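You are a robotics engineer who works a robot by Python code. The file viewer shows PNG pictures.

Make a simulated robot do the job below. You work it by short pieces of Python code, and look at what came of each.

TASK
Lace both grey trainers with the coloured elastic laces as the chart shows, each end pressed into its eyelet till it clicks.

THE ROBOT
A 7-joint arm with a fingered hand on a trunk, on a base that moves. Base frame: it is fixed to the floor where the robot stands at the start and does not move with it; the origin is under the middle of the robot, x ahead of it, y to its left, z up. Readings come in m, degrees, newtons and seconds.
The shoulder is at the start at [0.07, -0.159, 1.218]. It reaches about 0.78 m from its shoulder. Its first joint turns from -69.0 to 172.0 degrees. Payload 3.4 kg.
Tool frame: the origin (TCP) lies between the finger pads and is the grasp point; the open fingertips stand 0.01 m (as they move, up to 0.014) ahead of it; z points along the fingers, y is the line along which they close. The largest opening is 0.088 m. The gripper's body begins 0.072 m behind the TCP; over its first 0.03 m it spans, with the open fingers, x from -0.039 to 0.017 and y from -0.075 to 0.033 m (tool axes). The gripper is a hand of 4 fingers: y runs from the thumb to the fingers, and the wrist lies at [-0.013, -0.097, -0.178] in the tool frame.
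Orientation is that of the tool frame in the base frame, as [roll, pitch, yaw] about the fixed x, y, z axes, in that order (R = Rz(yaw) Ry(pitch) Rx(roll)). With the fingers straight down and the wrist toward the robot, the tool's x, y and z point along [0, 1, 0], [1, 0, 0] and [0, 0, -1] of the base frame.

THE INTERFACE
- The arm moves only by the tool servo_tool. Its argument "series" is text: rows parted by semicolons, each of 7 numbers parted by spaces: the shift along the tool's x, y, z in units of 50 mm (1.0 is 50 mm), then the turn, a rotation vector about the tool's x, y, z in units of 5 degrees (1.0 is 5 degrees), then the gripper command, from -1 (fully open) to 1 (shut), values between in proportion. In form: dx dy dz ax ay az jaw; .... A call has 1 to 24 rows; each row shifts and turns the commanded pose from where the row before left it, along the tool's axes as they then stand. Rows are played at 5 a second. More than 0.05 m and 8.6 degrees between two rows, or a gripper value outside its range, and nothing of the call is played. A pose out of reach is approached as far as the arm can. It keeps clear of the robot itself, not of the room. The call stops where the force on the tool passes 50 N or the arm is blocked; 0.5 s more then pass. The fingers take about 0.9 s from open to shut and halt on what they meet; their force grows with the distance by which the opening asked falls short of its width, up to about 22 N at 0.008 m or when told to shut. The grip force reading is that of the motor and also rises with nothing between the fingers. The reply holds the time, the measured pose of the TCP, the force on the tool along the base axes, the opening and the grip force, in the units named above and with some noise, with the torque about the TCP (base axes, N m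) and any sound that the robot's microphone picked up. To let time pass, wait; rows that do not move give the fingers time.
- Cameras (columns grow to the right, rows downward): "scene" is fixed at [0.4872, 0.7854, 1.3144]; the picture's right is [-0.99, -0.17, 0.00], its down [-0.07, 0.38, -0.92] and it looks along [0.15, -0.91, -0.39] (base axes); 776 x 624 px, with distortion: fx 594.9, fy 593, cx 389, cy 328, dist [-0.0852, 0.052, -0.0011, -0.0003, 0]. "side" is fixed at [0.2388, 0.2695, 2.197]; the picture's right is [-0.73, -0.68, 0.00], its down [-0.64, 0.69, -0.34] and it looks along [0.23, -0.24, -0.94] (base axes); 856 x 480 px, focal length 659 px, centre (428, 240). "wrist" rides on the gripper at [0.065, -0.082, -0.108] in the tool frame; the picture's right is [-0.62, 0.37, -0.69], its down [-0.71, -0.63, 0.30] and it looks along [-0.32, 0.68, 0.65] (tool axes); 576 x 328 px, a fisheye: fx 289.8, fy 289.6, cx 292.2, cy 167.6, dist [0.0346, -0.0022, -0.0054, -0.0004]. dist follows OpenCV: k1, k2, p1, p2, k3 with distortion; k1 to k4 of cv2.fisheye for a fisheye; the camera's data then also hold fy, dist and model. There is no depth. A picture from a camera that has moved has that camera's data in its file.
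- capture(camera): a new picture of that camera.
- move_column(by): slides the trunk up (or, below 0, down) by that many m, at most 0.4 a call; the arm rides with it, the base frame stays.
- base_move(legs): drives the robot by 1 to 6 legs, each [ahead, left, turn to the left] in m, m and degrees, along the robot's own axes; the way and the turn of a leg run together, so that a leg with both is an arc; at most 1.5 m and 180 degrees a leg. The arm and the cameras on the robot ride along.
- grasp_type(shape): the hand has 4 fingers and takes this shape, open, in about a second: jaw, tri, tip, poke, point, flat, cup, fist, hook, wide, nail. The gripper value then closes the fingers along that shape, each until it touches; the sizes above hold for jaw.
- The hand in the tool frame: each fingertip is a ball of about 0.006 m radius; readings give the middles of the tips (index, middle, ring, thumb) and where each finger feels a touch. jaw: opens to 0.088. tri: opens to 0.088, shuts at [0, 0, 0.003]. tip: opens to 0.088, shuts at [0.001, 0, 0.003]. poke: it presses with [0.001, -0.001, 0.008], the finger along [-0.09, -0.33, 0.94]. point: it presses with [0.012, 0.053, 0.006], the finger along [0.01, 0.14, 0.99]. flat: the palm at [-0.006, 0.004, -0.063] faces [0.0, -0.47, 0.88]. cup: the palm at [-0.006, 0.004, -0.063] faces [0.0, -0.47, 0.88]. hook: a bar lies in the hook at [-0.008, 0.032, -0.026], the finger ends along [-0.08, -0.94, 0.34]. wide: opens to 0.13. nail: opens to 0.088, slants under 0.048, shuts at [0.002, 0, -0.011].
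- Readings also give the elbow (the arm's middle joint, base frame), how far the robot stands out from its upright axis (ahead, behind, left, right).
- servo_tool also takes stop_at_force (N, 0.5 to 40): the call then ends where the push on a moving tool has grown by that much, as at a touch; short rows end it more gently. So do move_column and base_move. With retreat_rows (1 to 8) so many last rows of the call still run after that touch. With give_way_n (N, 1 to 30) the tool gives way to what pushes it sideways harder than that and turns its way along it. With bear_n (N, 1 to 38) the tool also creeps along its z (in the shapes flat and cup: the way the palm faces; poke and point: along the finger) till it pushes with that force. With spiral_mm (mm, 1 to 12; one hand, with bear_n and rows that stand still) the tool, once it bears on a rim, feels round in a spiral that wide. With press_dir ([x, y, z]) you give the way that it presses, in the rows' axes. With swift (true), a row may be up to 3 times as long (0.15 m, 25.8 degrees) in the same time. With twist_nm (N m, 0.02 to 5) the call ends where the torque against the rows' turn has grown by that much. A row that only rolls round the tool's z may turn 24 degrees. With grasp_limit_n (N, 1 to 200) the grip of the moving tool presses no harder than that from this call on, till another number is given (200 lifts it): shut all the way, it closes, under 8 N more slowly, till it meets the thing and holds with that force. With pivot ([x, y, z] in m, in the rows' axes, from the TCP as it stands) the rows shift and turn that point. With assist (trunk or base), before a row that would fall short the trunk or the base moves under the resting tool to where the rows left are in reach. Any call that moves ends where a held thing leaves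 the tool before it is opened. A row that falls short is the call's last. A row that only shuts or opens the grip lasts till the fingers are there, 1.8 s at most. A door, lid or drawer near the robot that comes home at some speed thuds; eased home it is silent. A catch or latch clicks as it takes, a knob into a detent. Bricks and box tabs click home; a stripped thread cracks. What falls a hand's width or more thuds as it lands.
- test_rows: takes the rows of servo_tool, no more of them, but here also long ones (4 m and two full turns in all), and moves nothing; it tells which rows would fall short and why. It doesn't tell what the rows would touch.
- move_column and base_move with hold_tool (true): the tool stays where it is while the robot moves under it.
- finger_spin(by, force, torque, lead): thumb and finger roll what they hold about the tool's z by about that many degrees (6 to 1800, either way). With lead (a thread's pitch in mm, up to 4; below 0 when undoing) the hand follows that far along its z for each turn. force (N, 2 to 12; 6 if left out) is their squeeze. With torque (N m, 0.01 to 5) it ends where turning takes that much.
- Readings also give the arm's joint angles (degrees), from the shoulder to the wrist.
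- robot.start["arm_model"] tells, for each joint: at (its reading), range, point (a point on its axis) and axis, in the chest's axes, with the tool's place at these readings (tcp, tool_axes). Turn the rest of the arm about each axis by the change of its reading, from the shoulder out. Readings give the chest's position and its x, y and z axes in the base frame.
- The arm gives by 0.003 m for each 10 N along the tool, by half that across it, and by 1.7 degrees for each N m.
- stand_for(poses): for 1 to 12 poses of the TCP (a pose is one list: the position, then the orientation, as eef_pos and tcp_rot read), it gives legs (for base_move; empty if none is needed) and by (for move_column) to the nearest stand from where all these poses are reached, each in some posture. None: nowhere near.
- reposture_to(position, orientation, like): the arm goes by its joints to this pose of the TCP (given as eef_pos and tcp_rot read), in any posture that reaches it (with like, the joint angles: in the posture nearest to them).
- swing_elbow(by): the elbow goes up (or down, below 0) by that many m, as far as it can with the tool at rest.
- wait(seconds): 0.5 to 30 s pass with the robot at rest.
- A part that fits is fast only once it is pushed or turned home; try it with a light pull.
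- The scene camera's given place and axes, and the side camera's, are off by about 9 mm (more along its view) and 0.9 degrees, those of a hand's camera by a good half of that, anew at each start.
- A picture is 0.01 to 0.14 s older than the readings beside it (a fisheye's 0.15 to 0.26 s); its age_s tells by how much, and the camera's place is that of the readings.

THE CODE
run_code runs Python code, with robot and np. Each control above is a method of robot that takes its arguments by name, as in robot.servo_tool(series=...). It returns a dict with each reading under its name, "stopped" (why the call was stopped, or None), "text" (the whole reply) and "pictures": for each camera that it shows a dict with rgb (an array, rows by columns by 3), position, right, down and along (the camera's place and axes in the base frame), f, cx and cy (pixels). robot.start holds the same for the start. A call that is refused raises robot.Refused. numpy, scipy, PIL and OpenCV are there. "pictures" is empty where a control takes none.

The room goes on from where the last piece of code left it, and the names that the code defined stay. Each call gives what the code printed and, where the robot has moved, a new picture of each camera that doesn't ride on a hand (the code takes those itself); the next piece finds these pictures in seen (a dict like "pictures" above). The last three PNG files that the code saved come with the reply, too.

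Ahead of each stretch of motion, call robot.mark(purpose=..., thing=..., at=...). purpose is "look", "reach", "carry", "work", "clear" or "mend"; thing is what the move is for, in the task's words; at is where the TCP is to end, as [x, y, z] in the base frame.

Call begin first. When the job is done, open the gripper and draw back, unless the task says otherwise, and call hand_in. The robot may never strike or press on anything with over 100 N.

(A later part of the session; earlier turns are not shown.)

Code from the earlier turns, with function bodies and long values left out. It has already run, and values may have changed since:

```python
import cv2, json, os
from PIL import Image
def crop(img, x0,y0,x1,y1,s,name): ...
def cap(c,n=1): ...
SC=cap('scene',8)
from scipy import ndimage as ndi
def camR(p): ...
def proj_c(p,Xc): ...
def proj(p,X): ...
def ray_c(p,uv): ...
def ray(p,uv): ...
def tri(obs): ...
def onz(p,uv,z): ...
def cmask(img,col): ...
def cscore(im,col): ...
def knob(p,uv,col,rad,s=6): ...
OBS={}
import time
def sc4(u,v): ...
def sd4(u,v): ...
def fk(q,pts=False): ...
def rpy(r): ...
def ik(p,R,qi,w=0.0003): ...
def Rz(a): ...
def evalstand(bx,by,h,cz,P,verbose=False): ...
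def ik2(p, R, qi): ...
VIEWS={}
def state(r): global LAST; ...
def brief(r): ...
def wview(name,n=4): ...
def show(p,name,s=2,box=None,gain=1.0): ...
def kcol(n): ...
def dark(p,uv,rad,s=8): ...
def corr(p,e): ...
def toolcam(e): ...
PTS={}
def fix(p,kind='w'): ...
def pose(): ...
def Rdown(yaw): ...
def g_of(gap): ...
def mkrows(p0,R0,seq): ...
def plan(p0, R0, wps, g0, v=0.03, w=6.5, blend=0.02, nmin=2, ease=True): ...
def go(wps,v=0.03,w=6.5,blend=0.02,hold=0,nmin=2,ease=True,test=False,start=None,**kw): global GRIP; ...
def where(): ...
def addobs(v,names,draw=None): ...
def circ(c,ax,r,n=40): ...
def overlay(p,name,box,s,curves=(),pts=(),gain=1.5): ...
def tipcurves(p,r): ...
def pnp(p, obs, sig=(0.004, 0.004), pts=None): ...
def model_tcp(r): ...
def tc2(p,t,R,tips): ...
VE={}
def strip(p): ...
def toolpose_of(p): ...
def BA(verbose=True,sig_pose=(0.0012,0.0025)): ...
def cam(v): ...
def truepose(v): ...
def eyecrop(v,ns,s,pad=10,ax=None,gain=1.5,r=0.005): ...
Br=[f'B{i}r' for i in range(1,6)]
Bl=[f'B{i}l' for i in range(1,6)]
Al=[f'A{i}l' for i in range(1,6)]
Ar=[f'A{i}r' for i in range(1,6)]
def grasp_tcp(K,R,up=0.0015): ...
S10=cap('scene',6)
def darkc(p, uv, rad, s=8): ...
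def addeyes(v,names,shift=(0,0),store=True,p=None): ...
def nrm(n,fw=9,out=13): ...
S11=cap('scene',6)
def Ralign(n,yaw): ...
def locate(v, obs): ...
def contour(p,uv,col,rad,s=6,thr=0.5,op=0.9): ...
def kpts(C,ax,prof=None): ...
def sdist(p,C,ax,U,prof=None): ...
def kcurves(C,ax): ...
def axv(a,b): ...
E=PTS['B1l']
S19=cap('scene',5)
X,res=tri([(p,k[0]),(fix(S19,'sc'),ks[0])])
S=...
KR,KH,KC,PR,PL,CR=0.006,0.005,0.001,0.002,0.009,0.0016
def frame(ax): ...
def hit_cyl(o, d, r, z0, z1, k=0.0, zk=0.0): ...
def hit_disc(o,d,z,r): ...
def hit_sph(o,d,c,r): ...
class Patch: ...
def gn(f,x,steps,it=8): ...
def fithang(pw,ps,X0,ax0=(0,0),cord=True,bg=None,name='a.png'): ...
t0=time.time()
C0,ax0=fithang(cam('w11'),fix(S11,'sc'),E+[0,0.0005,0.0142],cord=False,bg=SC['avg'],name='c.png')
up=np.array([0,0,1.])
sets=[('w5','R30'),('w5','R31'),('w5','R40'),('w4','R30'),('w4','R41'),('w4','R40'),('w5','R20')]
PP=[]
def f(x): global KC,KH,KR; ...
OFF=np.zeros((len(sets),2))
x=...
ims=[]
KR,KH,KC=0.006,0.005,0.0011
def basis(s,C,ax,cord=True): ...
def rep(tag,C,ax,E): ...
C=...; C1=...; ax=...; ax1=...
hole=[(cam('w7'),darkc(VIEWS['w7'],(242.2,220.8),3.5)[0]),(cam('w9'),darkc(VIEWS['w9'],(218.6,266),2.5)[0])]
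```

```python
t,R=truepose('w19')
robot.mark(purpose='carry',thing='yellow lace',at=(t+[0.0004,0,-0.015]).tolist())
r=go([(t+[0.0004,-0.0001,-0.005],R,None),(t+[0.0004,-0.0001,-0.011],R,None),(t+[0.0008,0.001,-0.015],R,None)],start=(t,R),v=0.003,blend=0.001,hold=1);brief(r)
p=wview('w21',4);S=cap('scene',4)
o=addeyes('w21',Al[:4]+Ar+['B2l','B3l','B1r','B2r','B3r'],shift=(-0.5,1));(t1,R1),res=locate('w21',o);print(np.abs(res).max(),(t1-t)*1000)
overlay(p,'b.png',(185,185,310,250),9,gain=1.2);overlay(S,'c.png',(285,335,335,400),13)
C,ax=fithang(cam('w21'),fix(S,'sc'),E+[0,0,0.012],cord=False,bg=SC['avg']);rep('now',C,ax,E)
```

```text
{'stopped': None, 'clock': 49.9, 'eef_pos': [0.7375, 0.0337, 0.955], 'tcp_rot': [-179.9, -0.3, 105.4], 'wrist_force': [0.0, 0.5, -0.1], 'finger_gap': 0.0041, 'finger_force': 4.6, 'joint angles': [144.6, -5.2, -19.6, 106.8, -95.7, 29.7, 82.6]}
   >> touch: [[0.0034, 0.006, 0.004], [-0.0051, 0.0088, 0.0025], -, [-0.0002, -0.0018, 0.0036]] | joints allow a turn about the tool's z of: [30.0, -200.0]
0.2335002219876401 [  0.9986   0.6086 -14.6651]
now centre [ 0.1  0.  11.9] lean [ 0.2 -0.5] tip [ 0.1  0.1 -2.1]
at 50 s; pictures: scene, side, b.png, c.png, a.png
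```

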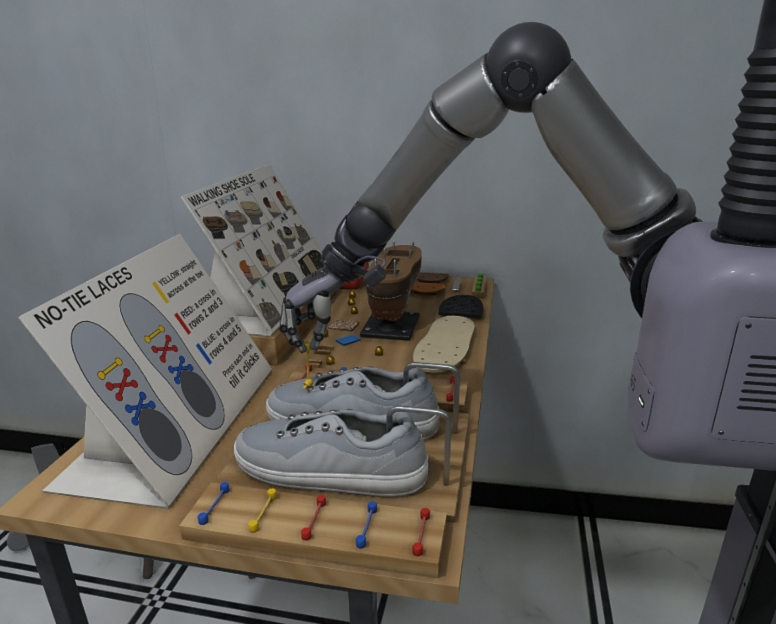

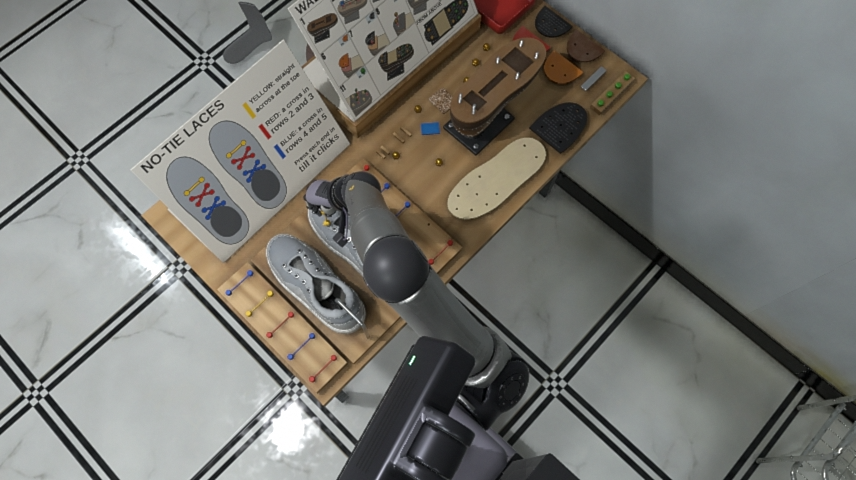

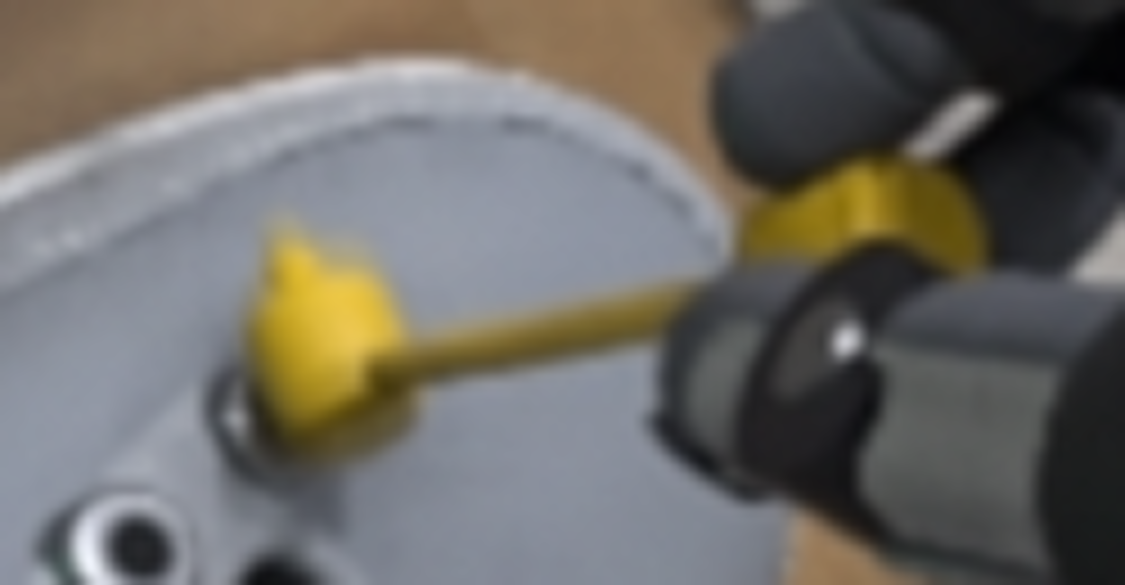

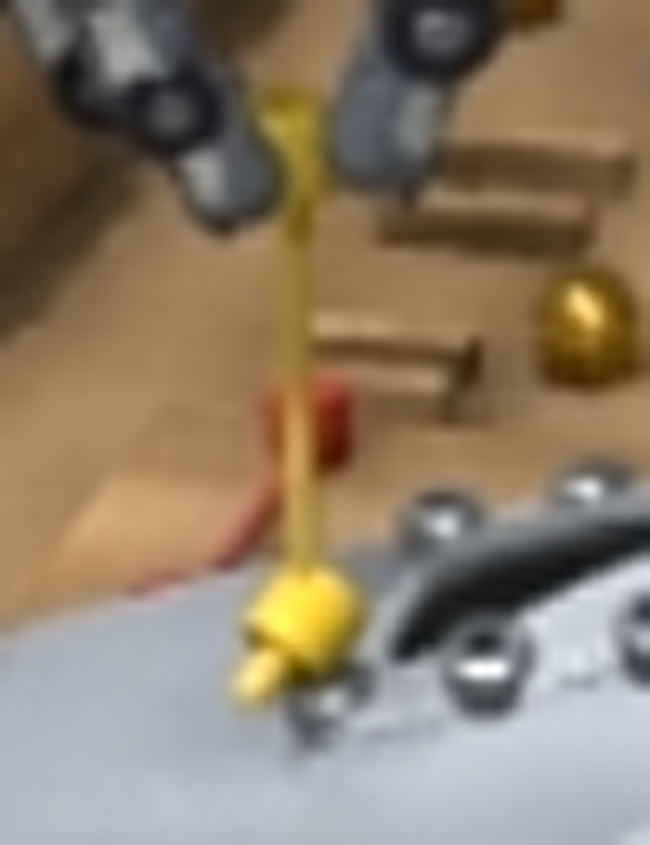

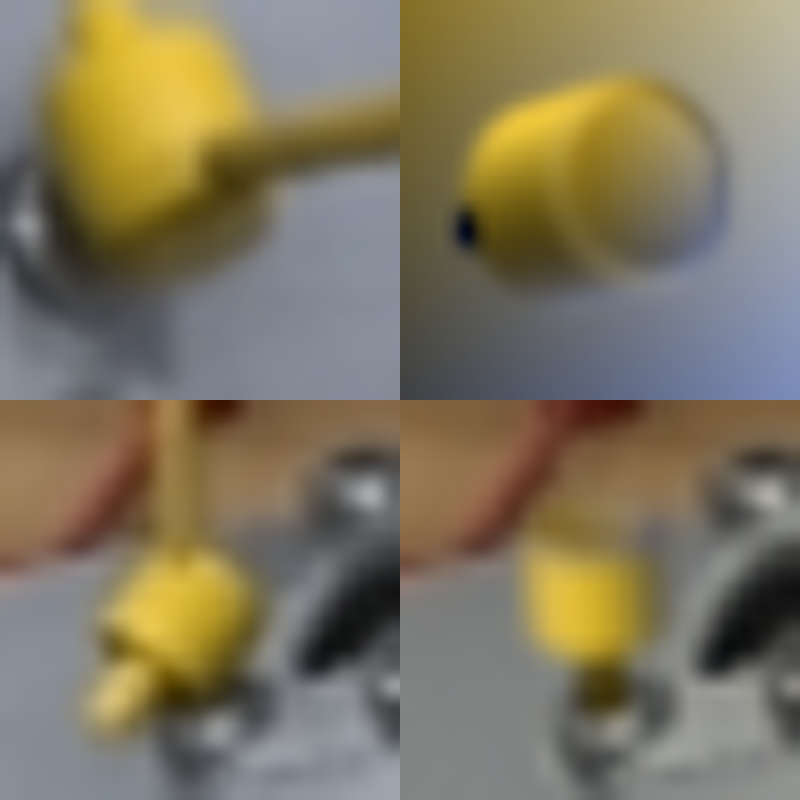

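```python
robot.mark(purpose='mend',thing='yellow lace',at=(t1+[0,0,0.011]).tolist())
r=go([(t1+[0,0,0.011],R1,None)],start=(t1,R1),v=0.003,hold=2);brief(r)
def res_(s,C,ax,cord=True,img=False):
    B,a=s.basis(C,ax,cord);b=1-a;N=len(a);h=s.hue
    bgc=[b,b*s.xx,b*s.yy];nb=3
    A=np.zeros((3*N,B.shape[1]+2+3*(3 if s.bg is None else 1)));k=B.shape[1]
    for c in range(3):
        A[c*N:(c+1)*N,:k]=B*h[c];A[c*N:(c+1)*N,k]=a;A[c*N:(c+1)*N,k+1]=B[:,5]
        if s.bg is None: A[c*N:(c+1)*N,k+2+3*c:k+5+3*c]=np.array(bgc).T
        else: A[c*N:(c+1)*N,k+2+c]=b*s.bg[:,c]/100
    w=np.tile(s.w,3);Aw=A*w[:,None];y=s.I.T.ravel()
    x=np.linalg.solve(Aw.T@Aw+1e-3*np.eye(A.shape[1]),Aw.T@(y*w));M=(A@x).reshape(3,N).T
    if img: return M,a
    e=(M-s.I);l=e@h;return np.r_[((e-0.5*np.outer(l,h))*s.w[:,None]).ravel()]
def basis(s,C,ax,cord=True):
    F=frame(ax);o=F@(s.o-C);d=s.d@F.T
    Ts=[hit_cyl(o,d,KR,-KH,KH-KC),hit_cyl(o,d,KR,KH-KC,KH,1.0,KH-KC),hit_disc(o,d,KH,KR-KC),hit_disc(o,d,-KH,KR),
        np.minimum(hit_cyl(o,d,PR,-KH-PL+PR,-KH),hit_sph(o,d,np.array([0,0,-KH-PL+PR]),PR))]
    if cord: oc=s.o-C;Ts.append(hit_cyl(oc,s.d,CR,0,0.05))
    Ts=np.array(Ts);k=Ts.argmin(0);T=Ts.min(0);hit=np.isfinite(T);T=np.where(hit,T,0);P=o+T[:,None]*d
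    cx,cy=P[:,0]/KR,P[:,1]/KR;m=[(k==i)&hit for i in range(len(Ts))];sc=m[0]|m[1]
    h=m[0]+m[1]*0.75+m[4]*2.0;h2=m[0]+m[1]*0.6;top=m[2]+m[1]*0.75
    cols=[(sc|m[2])+0.7*m[4]+0.4*m[3],h*cx,h*cy,h2*(cx*cx-cy*cy),h2*cx*cy,top,m[2]*cx,m[2]*cy]
    if cord: Q=(oc+T[:,None]*s.d)/CR;cols+=[m[5],m[5]*Q[:,0],m[5]*Q[:,1]]
    B=s.down(np.array(cols+[hit],np.float32).T);return B[:,:-1],B[:,-1]
Patch.res=res_;Patch.basis=basis
def fithang(pw,ps,X0,ax0=(0,0),cord=True,bg=None,name='a.png',ws=1.5):
    Ps=[Patch(pw,proj(pw,X0)[0],16,S=4,sig=0.8)];W=[1.0]
    if ps is not None: Ps.append(Patch(ps,proj(ps,X0-[0,0,0.003])[0],11,S=6,sig=0.7,bg=bg));W.append(ws)
    for P_ in Ps:
        B,a=P_.basis(X0,axv(*ax0),False);h=np.median(P_.I[a>0.9],0);P_.hue=h/np.linalg.norm(h)
    x=np.r_[X0,ax0,0]
    def f(x):
        out=[Ps[0].res(x[:3],axv(*x[3:5]),cord)]
        if ps is not None: out+=[ws*Ps[1].res(x[:3]+[x[5],0,0],axv(*x[3:5]),cord),[x[5]/0.0003*20]]
        else: out+=[[(x[2]-X0[2])*1e6,x[5]*1e6]]
        return np.concatenate(out)
    for it in range(3):
        for P_ in Ps: P_.reweight(x[:3],axv(*x[3:5]),cord)
        x=gn(f,x,[0.00015]*3+[0.025]*2+[0.00015],6)
    C,ax=x[:3],axv(*x[3:5]);global FITC;FITC=(round(float((f(x)**2).sum())),round(x[5]*1000,2))
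    if name: Image.fromarray(np.vstack([P_.pic(C+[x[5]*i,0,0],ax,cord) for i,P_ in enumerate(Ps)])).save(name)
    return C,ax
for a0 in [(0,0),(0.15,-0.15),(-0.1,0.1)]:
    C,ax=fithang(cam('w19'),fix(S19,'sc'),E+[-0.001,-0.0016,0.023],a0,bg=SC['avg']);rep('try2',C,ax,E);print(FITC)
    C,ax=fithang(cam('w10'),fix(S10,'sc'),E+[0,0.001,0.0265],a0,bg=SC['avg'],name='b.png');rep('try1',C,ax,E);print(FITC)
C,ax=fithang(cam('w9'),None,np.array([0.6057,-0.0987,0.847]),name='c.png');rep('w9',C,ax,C)
```

```text
{'stopped': None, 'clock': 52.0, 'eef_pos': [0.7382, 0.0347, 0.9652], 'tcp_rot': [-179.9, -0.3, 105.4], 'wrist_force': [0.0, -0.3, 0.5], 'finger_gap': 0.0041, 'finger_force': 3.8, 'joint angles': [145.6, -6.4, -20.5, 106.6, -97.7, 31.0, 85.5]}
   >> mean force: [0.01, 0.07, 0.12] | touch: [[0.0033, 0.0065, 0.004], [-0.0044, 0.009, 0.0035], -, [0.0002, -0.002, 0.0032]] | joints allow a turn about the tool's z of: [20.0, -200.0]
try2 centre [-1.4 -1.8 23.1] lean [-7.3 -1. ] tip [ 0.3 -1.5  9.2]
(38267, np.float64(0.11))
try1 centre [-0.5  1.3 26.7] lean [-7.9  4.4] tip [ 1.4  0.2 12.9]
(35364, np.float64(0.11))
try2 centre [-1.4 -1.8 23.1] lean [-7.  -1.1] tip [ 0.3 -1.5  9.2]
(38625, np.float64(0.11))
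try1 centre [-0.4  1.2 26.6] lean [-7.9  4. ] tip [ 1.6  0.2 12.8]
(35372, np.float64(0.07))
try2 centre [-1.5 -1.7 23.2] lean [-8.1  0.1] tip [ 0.5 -1.8  9.3]
(38528, np.float64(0.12))
try1 centre [-0.3  1.2 26.5] lean [-8.   4.4] tip [ 1.6  0.1 12.7]
(35446, np.float64(0.03))
w9 centre [0. 0. 0.] lean [-2.8  3.4] tip [  0.7  -0.8 -14. ]
at 52 s; pictures: scene, side, a.png, b.png, c.png
```

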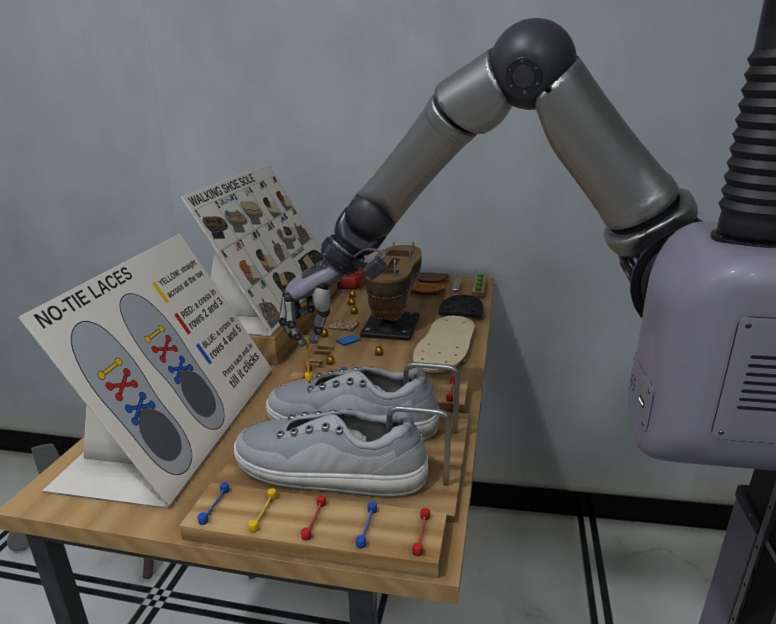

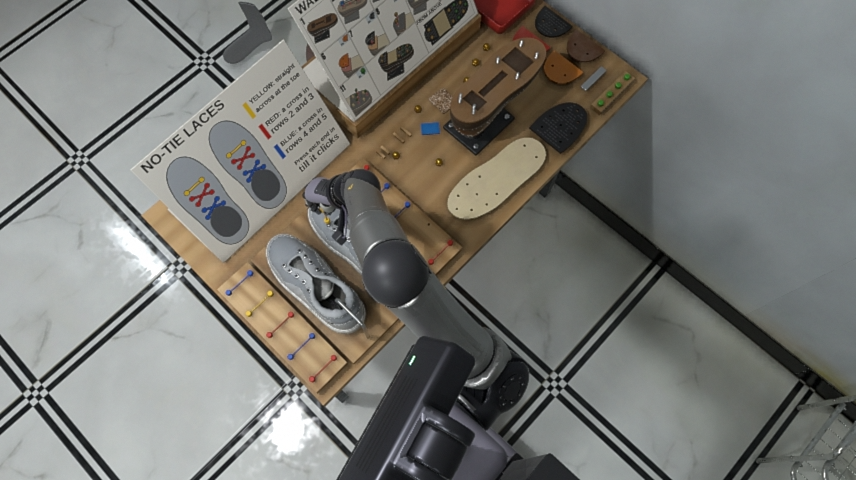

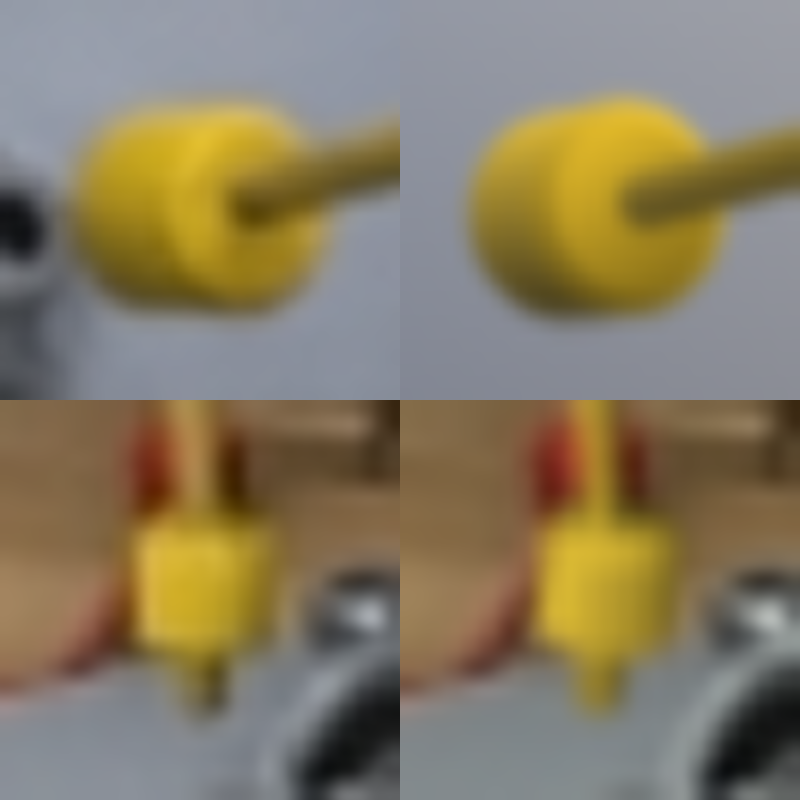

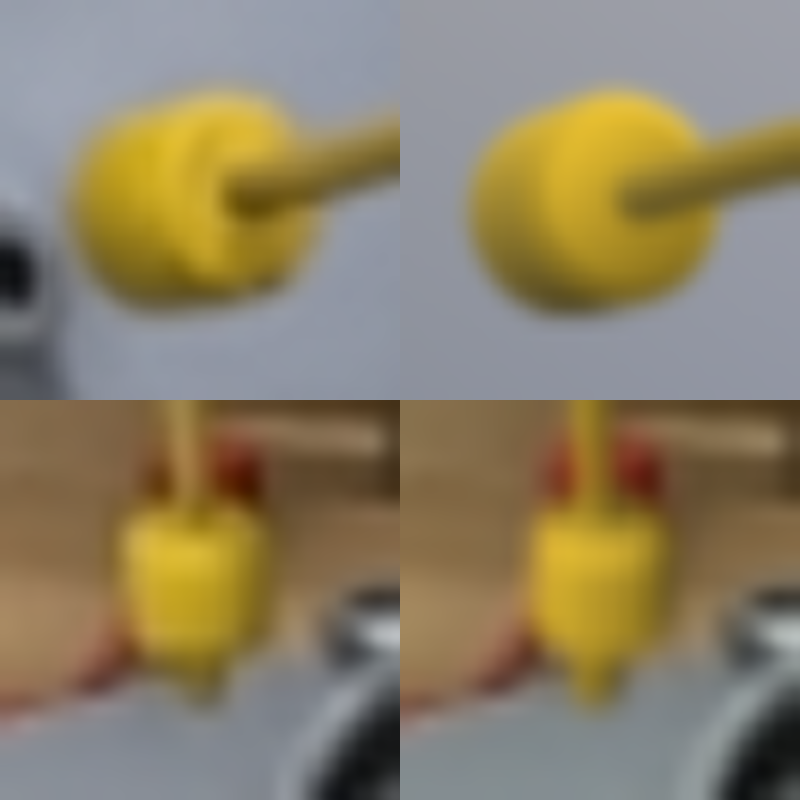

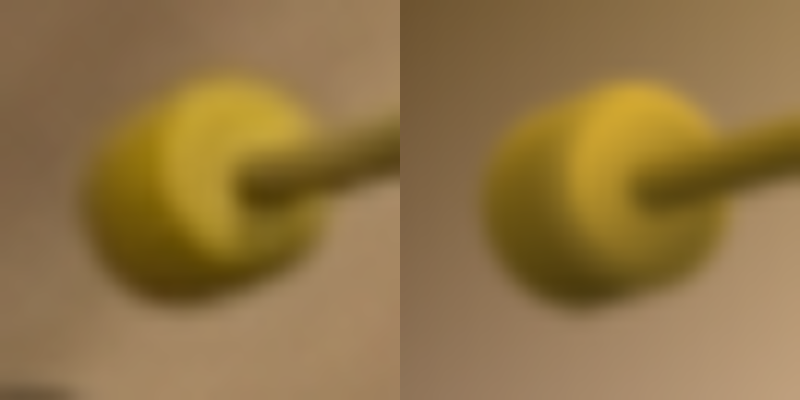

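```python
def eyes_for(shoe,skip=()): return [n for n in Al+Ar+Bl+Br if n not in skip]
def see(v,skip=(),n=4,quiet=False):
    p=wview(v,n);VE[v]=np.zeros(6)
    names=[m for m in Al+Ar+Bl+Br if m not in skip]
    for it in range(2):
        c=cam(v);t,R=truepose(v);vis=[]
        for m in names:
            u=proj(c,PTS[m])[0];d=c['position']-PTS[m]
            if u[0]>252 and u[1]>150+(300-u[0])*0.5 : continue
            if nrm(m)@d/np.linalg.norm(d)<0.45: continue
            vis.append(m)
        o=addeyes(v,vis,shift=(-0.4,0.9) if it==0 else (0,0),store=False)
        (t,R),res=locate(v,o);e=np.linalg.norm(res,axis=1)
        o2={m:o[m] for m,x in zip(o,e) if x<0.7}
        if len(o2)>=3: (t,R),res=locate(v,o2)
    SEEN[v]=o2
    if not quiet: print(v,'eyelets',len(o2),'of',len(o),'max res',np.abs(res).max().round(2),'true-eef',((t-p['tcp'])*1000).round(1))
    return t,R
SEEN={}
def hang(v,S,col,t,R,E,cord=True,guess=None,name='a.png'):
    p=cam(v);q=fix(S,'sc');G=t+R@[0,0.003,0.0035]-[0,0,0.060] if guess is None else guess
    k=knob(p,proj(p,G)[0],col,9);ks=knob(S,proj(q,G)[0],col,4.5)
    X,res=tri([(p,k[0]),(q,ks[0])])
    if np.linalg.norm(X-G)>0.005: print('tri far from guess',X-G)
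    C,ax=fithang(p,q,X,cord=cord,bg=BG,name=name);rep(v,C,ax,E);return C,ax
BG=SC['avg']
t,R=see('w22',skip=['B1l']);S22=cap('scene',5);C,ax=hang('w22',S22,'y',t,R,E)
```

```text
w22 eyelets 15 of 17 max res 0.21 true-eef [-0.4 -0.5 -0.8]
w22 centre [-0.3 -0.  19.2] lean [-2.8  6.9] tip [ 0.3 -1.7  5.3]
at 52 s; pictures: a.png
```

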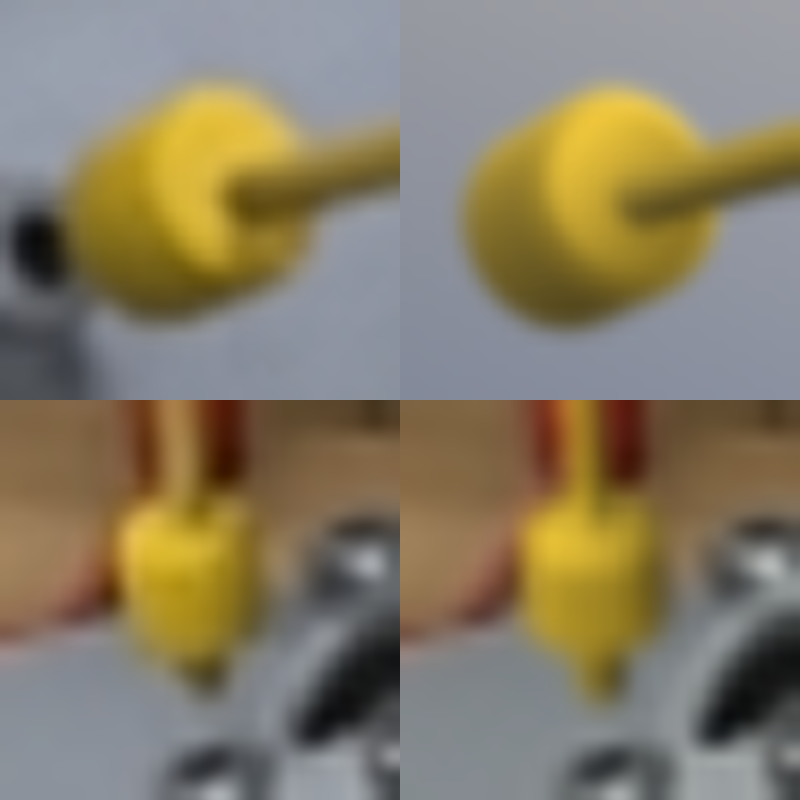

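```python
robot.mark(purpose='carry',thing='yellow lace',at=(t+[0,0,-0.012]).tolist())
d=np.array([0.0002,0.0005,0]);tH,RH=t.copy(),R.copy();CH=C.copy()
r=go([(t+d+[0,0,-0.003],R,None),(t+d+[0,0,-0.010],R,None)],start=(t,R),v=0.003,blend=0.001,ease=False);brief(r)
t,R=see('w23',skip=['B1l']);S23=cap('scene',4);print((t-tH)*1000)
overlay(VIEWS['w23'],'b.png',(185,185,310,250),9,gain=1.2);overlay(S23,'c.png',(285,335,335,400),13)
```

```text
{'stopped': None, 'clock': 53.6, 'eef_pos': [0.7374, 0.0348, 0.9557], 'tcp_rot': [180.0, -0.4, 105.4], 'wrist_force': [0.3, 0.3, 0.1], 'finger_gap': 0.0041, 'finger_force': 3.9, 'joint angles': [144.6, -5.5, -19.8, 106.7, -95.7, 29.9, 82.9]}
   >> touch: [[0.0033, 0.0067, 0.0042], [-0.0047, 0.0092, 0.0033], -, [0.0, -0.0024, 0.0029]] | joints allow a turn about the tool's z of: [20.0, -200.0]
w23 eyelets 15 of 17 max res 0.2 true-eef [ 0.9 -0.5 -1.4]
[  0.4965   0.0549 -10.1023]
at 55 s; pictures: scene, side, b.png, c.png
```

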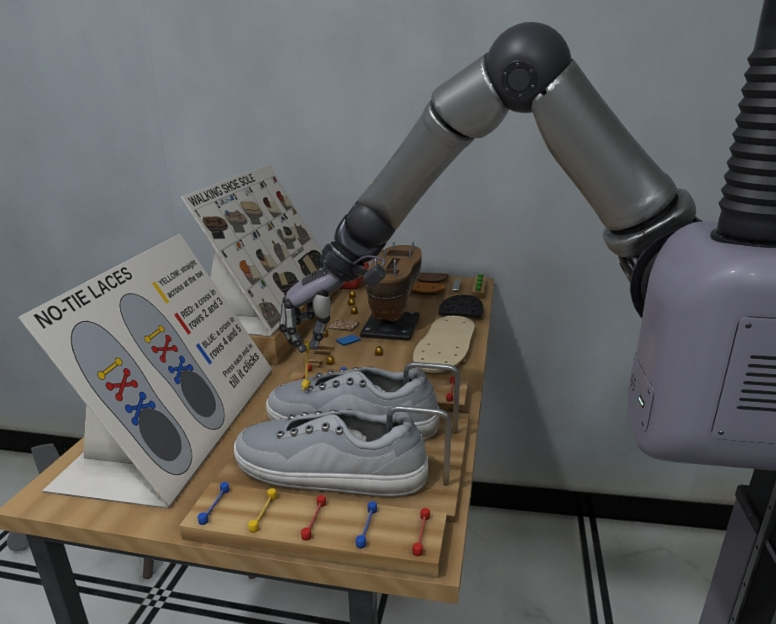

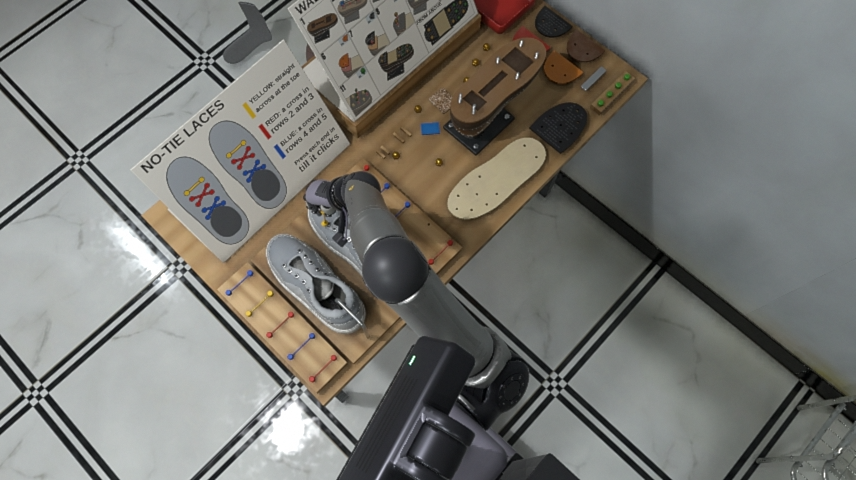

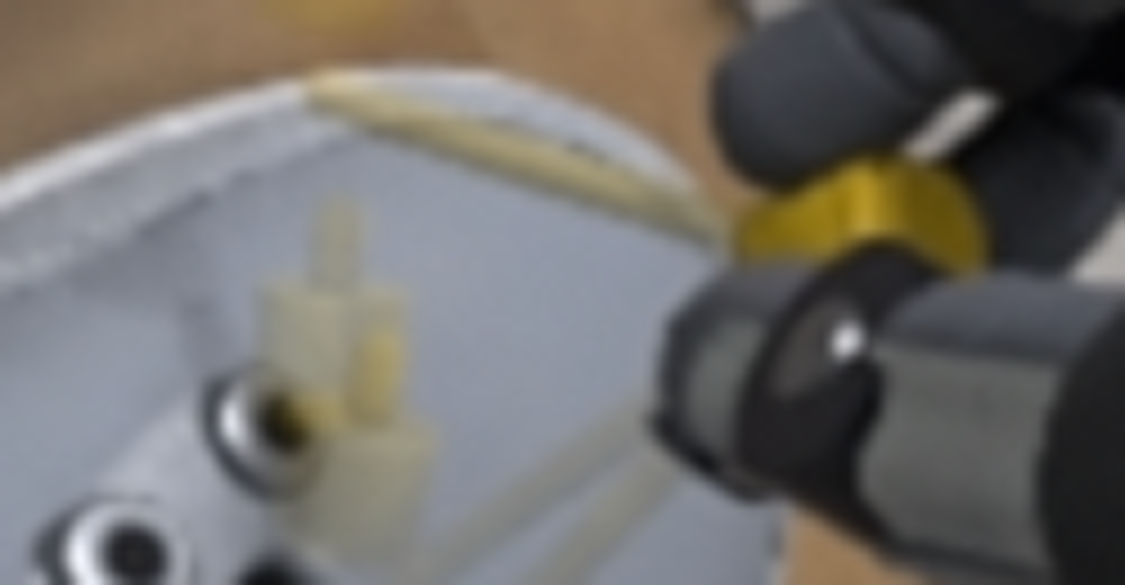

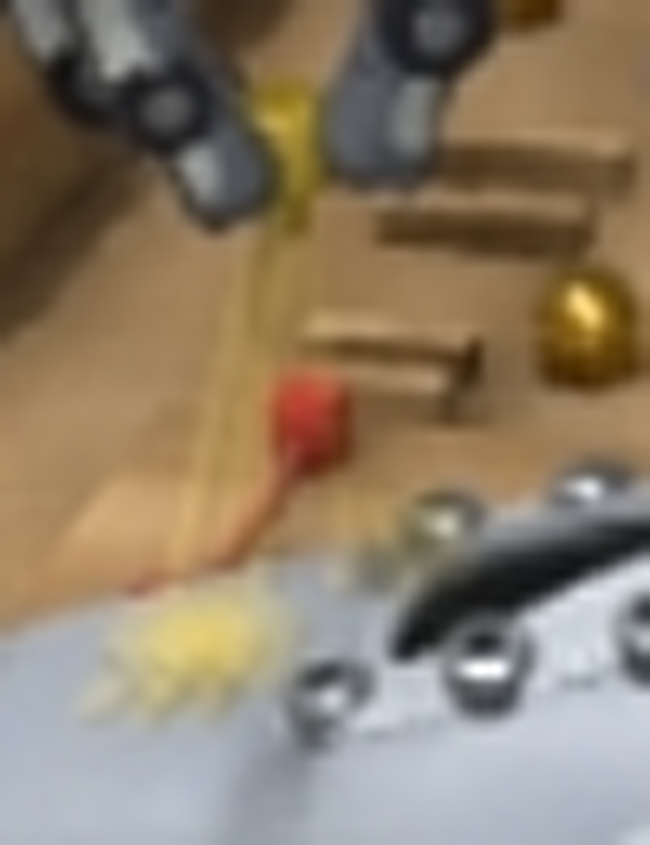

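```python
KT=RH.T@(CH+[0,0,0.060]-tH);print('held knob in tool',KT)
E=PTS['B1r'];n=nrm('B1r',6,10);Ri=Ralign(n,105)
Tg=E+n*0.020-Ri@KT
robot.mark(purpose='carry',thing='yellow lace',at=Tg.tolist())
r=go([(t+[0,-0.003,0.016],R,None),([0.738,-0.046,0.972],R,None),([0.739,-0.049,0.925],Ri,None),(Tg,Ri,None)],start=(t,R),v=0.014,w=4,blend=0.012,hold=2);brief(r)
```

```text
held knob in tool [-0.0005  0.0029  0.0032]
{'stopped': None, 'clock': 59.3, 'eef_pos': [0.7386, -0.0156, 0.9057], 'tcp_rot': [-177.0, -10.9, 104.6], 'wrist_force': [-0.2, -0.1, 0.6], 'finger_gap': 0.0041, 'finger_force': 4.5, 'joint angles': [132.4, 5.5, -25.1, 94.5, -103.1, 41.6, 88.3]}
   >> mean force: [-0.34, 0.03, -0.08] | touch: [[0.003, 0.0068, 0.0033], [-0.0056, 0.0089, 0.0032], -, [-0.0008, -0.002, 0.0029]] | joints allow a turn about the tool's z of: [40.0, -90.0]
at 59 s; pictures: scene, side
```

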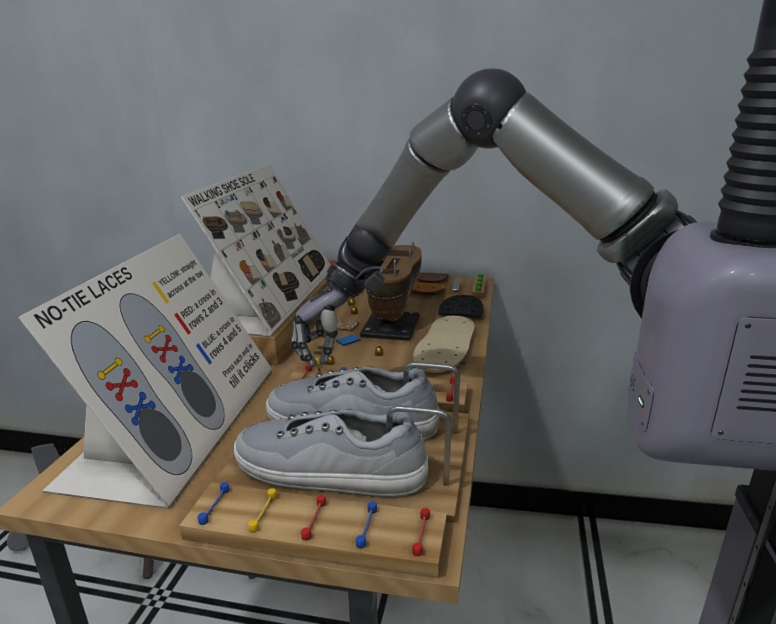

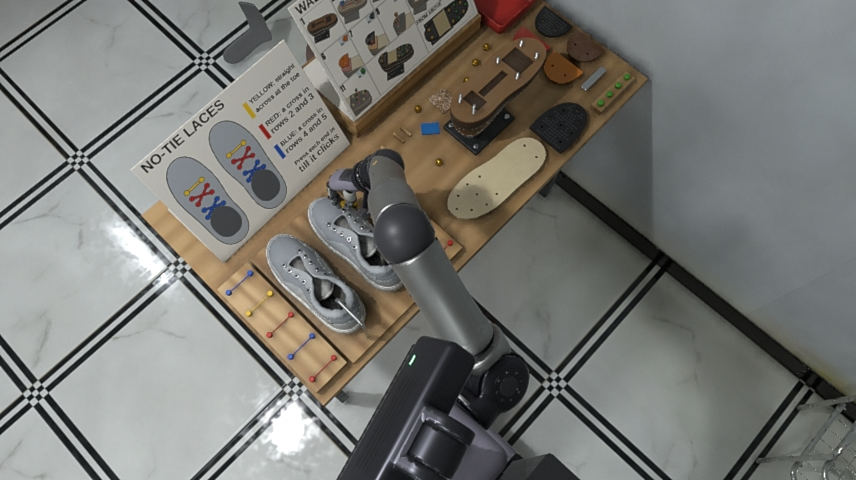

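```python
t,R=see('w24',skip=['B1r']);S24=cap('scene',4);print('eyelet in tool',R.T@(E-t)*1000,KT*1000)
p=cam('w24');K=t+R@KT;cs=kcurves(K,-R[:,2])+[circ(E,n,0.0023)]
show(p,'c.png',2,gain=1.3)
Image.fromarray(np.vstack([overlay(p,None,(215,185,315,250),9),overlay(p,None,(215,185,315,250),9,cs)])).save('a.png')
q=fix(S24,'sc');Image.fromarray(np.hstack([overlay(q,None,(300,348,338,385),18),overlay(q,None,(300,348,338,385),18,cs)])).save('b.png')
```

```text
w24 eyelets 14 of 14 max res 0.45 true-eef [ 1.1  0.6 -0. ]
eyelet in tool [-0.0368  2.7616 23.8411] [-0.483   2.8936  3.232 ]
at 59 s; pictures: c.png, a.png, b.png
```

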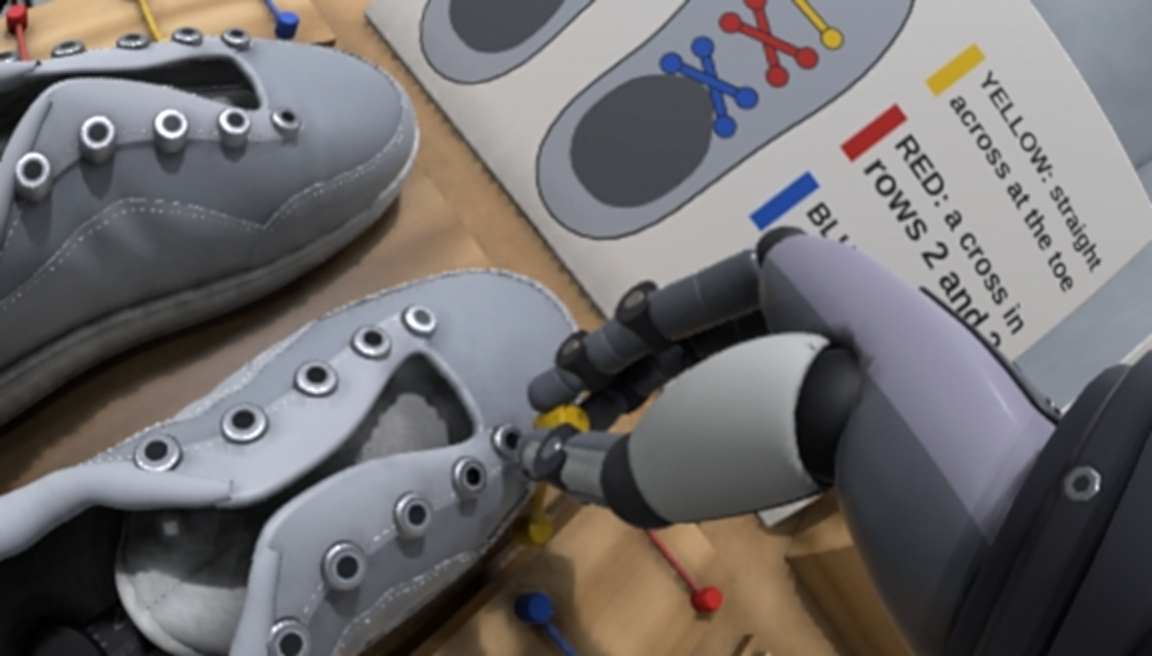

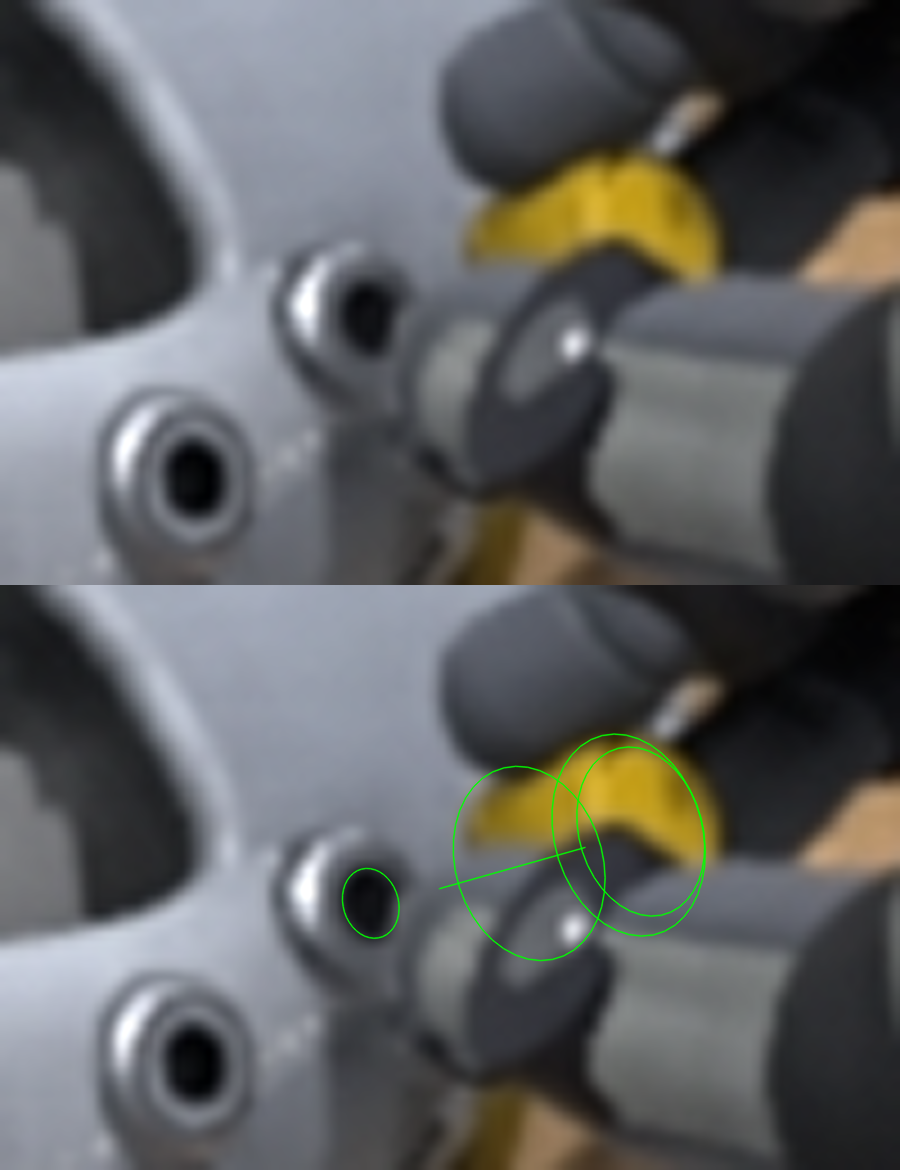

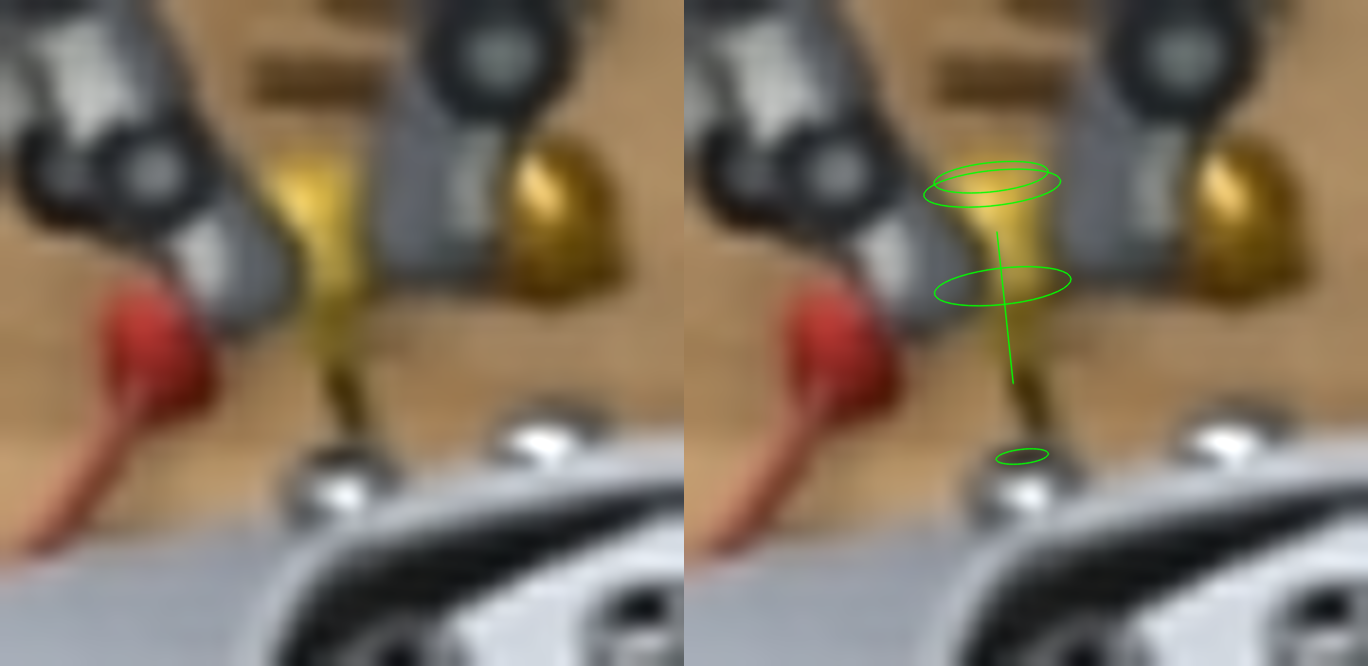

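```python
d=np.array([0.0011,-0.0002,0])
robot.mark(purpose='work',thing='yellow lace',at=(t+R@(d+[0,0,0.016])).tolist())
r=go([(t+R@(d+[0,0,0.004]),R,None),(t+R@(d+[0,0,0.024]),R,None)],v=0.0025,start=(t,R),blend=0,ease=False,stop_at_force=16,grasp_limit_n=12);print(r['text'])
t2,R2=see('w25',skip=['B1r']);print('eyelet in tool',R2.T@(E-t2)*1000);S25=cap('scene',3)
overlay(VIEWS['w25'],'a.png',(200,170,320,290),8,gain=1.4);overlay(S25,'b.png',(295,350,345,390),18,gain=1.4)
```

```text
clock: 61.7
eef_pos: [0.7368, -0.0119, 0.8915]
tcp_rot: [-177.2, -10.7, 104.5]
wrist_force: [0.6, -5.0, 15.2]
wrist_torque: [0.0, 0.03, 0.03]
finger_gap: 0.0046
finger_force: 11.7
shape: tri
fingertips: [[0.0068, 0.0064, 0.0025], [-0.0079, 0.0125, 0.0034], [-0.0213, -0.0028, -0.0551], [0.0008, -0.0042, 0.0021]]
touch: [[0.0038, 0.0074, 0.0028], [-0.0056, 0.0089, 0.003], -, [0.0021, -0.0033, 0.0036]]
joint angles: [131.1, 7.3, -22.9, 95.0, -101.2, 38.8, 84.9]
elbow: [0.4955, 0.0355, 1.2831]
joints allow a turn about the tool's z of: [50.0, -90.0]
trunk travel left (down, up): [-0.74, 0.1]
robot x, y, heading: [0.1982, 0.243, -0.0]
stands out: [0.587, 0.255, 0.262, 0.364]
chest position: [0.1984, 0.2405, 1.117]
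chest axes: [[1.0, -0.0003, 0.0011], [0.0003, 1.0, 0.0009], [-0.0011, -0.0009, 1.0]]
w25 eyelets 12 of 12 max res 0.44 true-eef [ 0.1  0.6 -0.9]
eyelet in tool [-1.3636  3.5304  8.198 ]
at 63 s; pictures: scene, side, a.png, b.png
```

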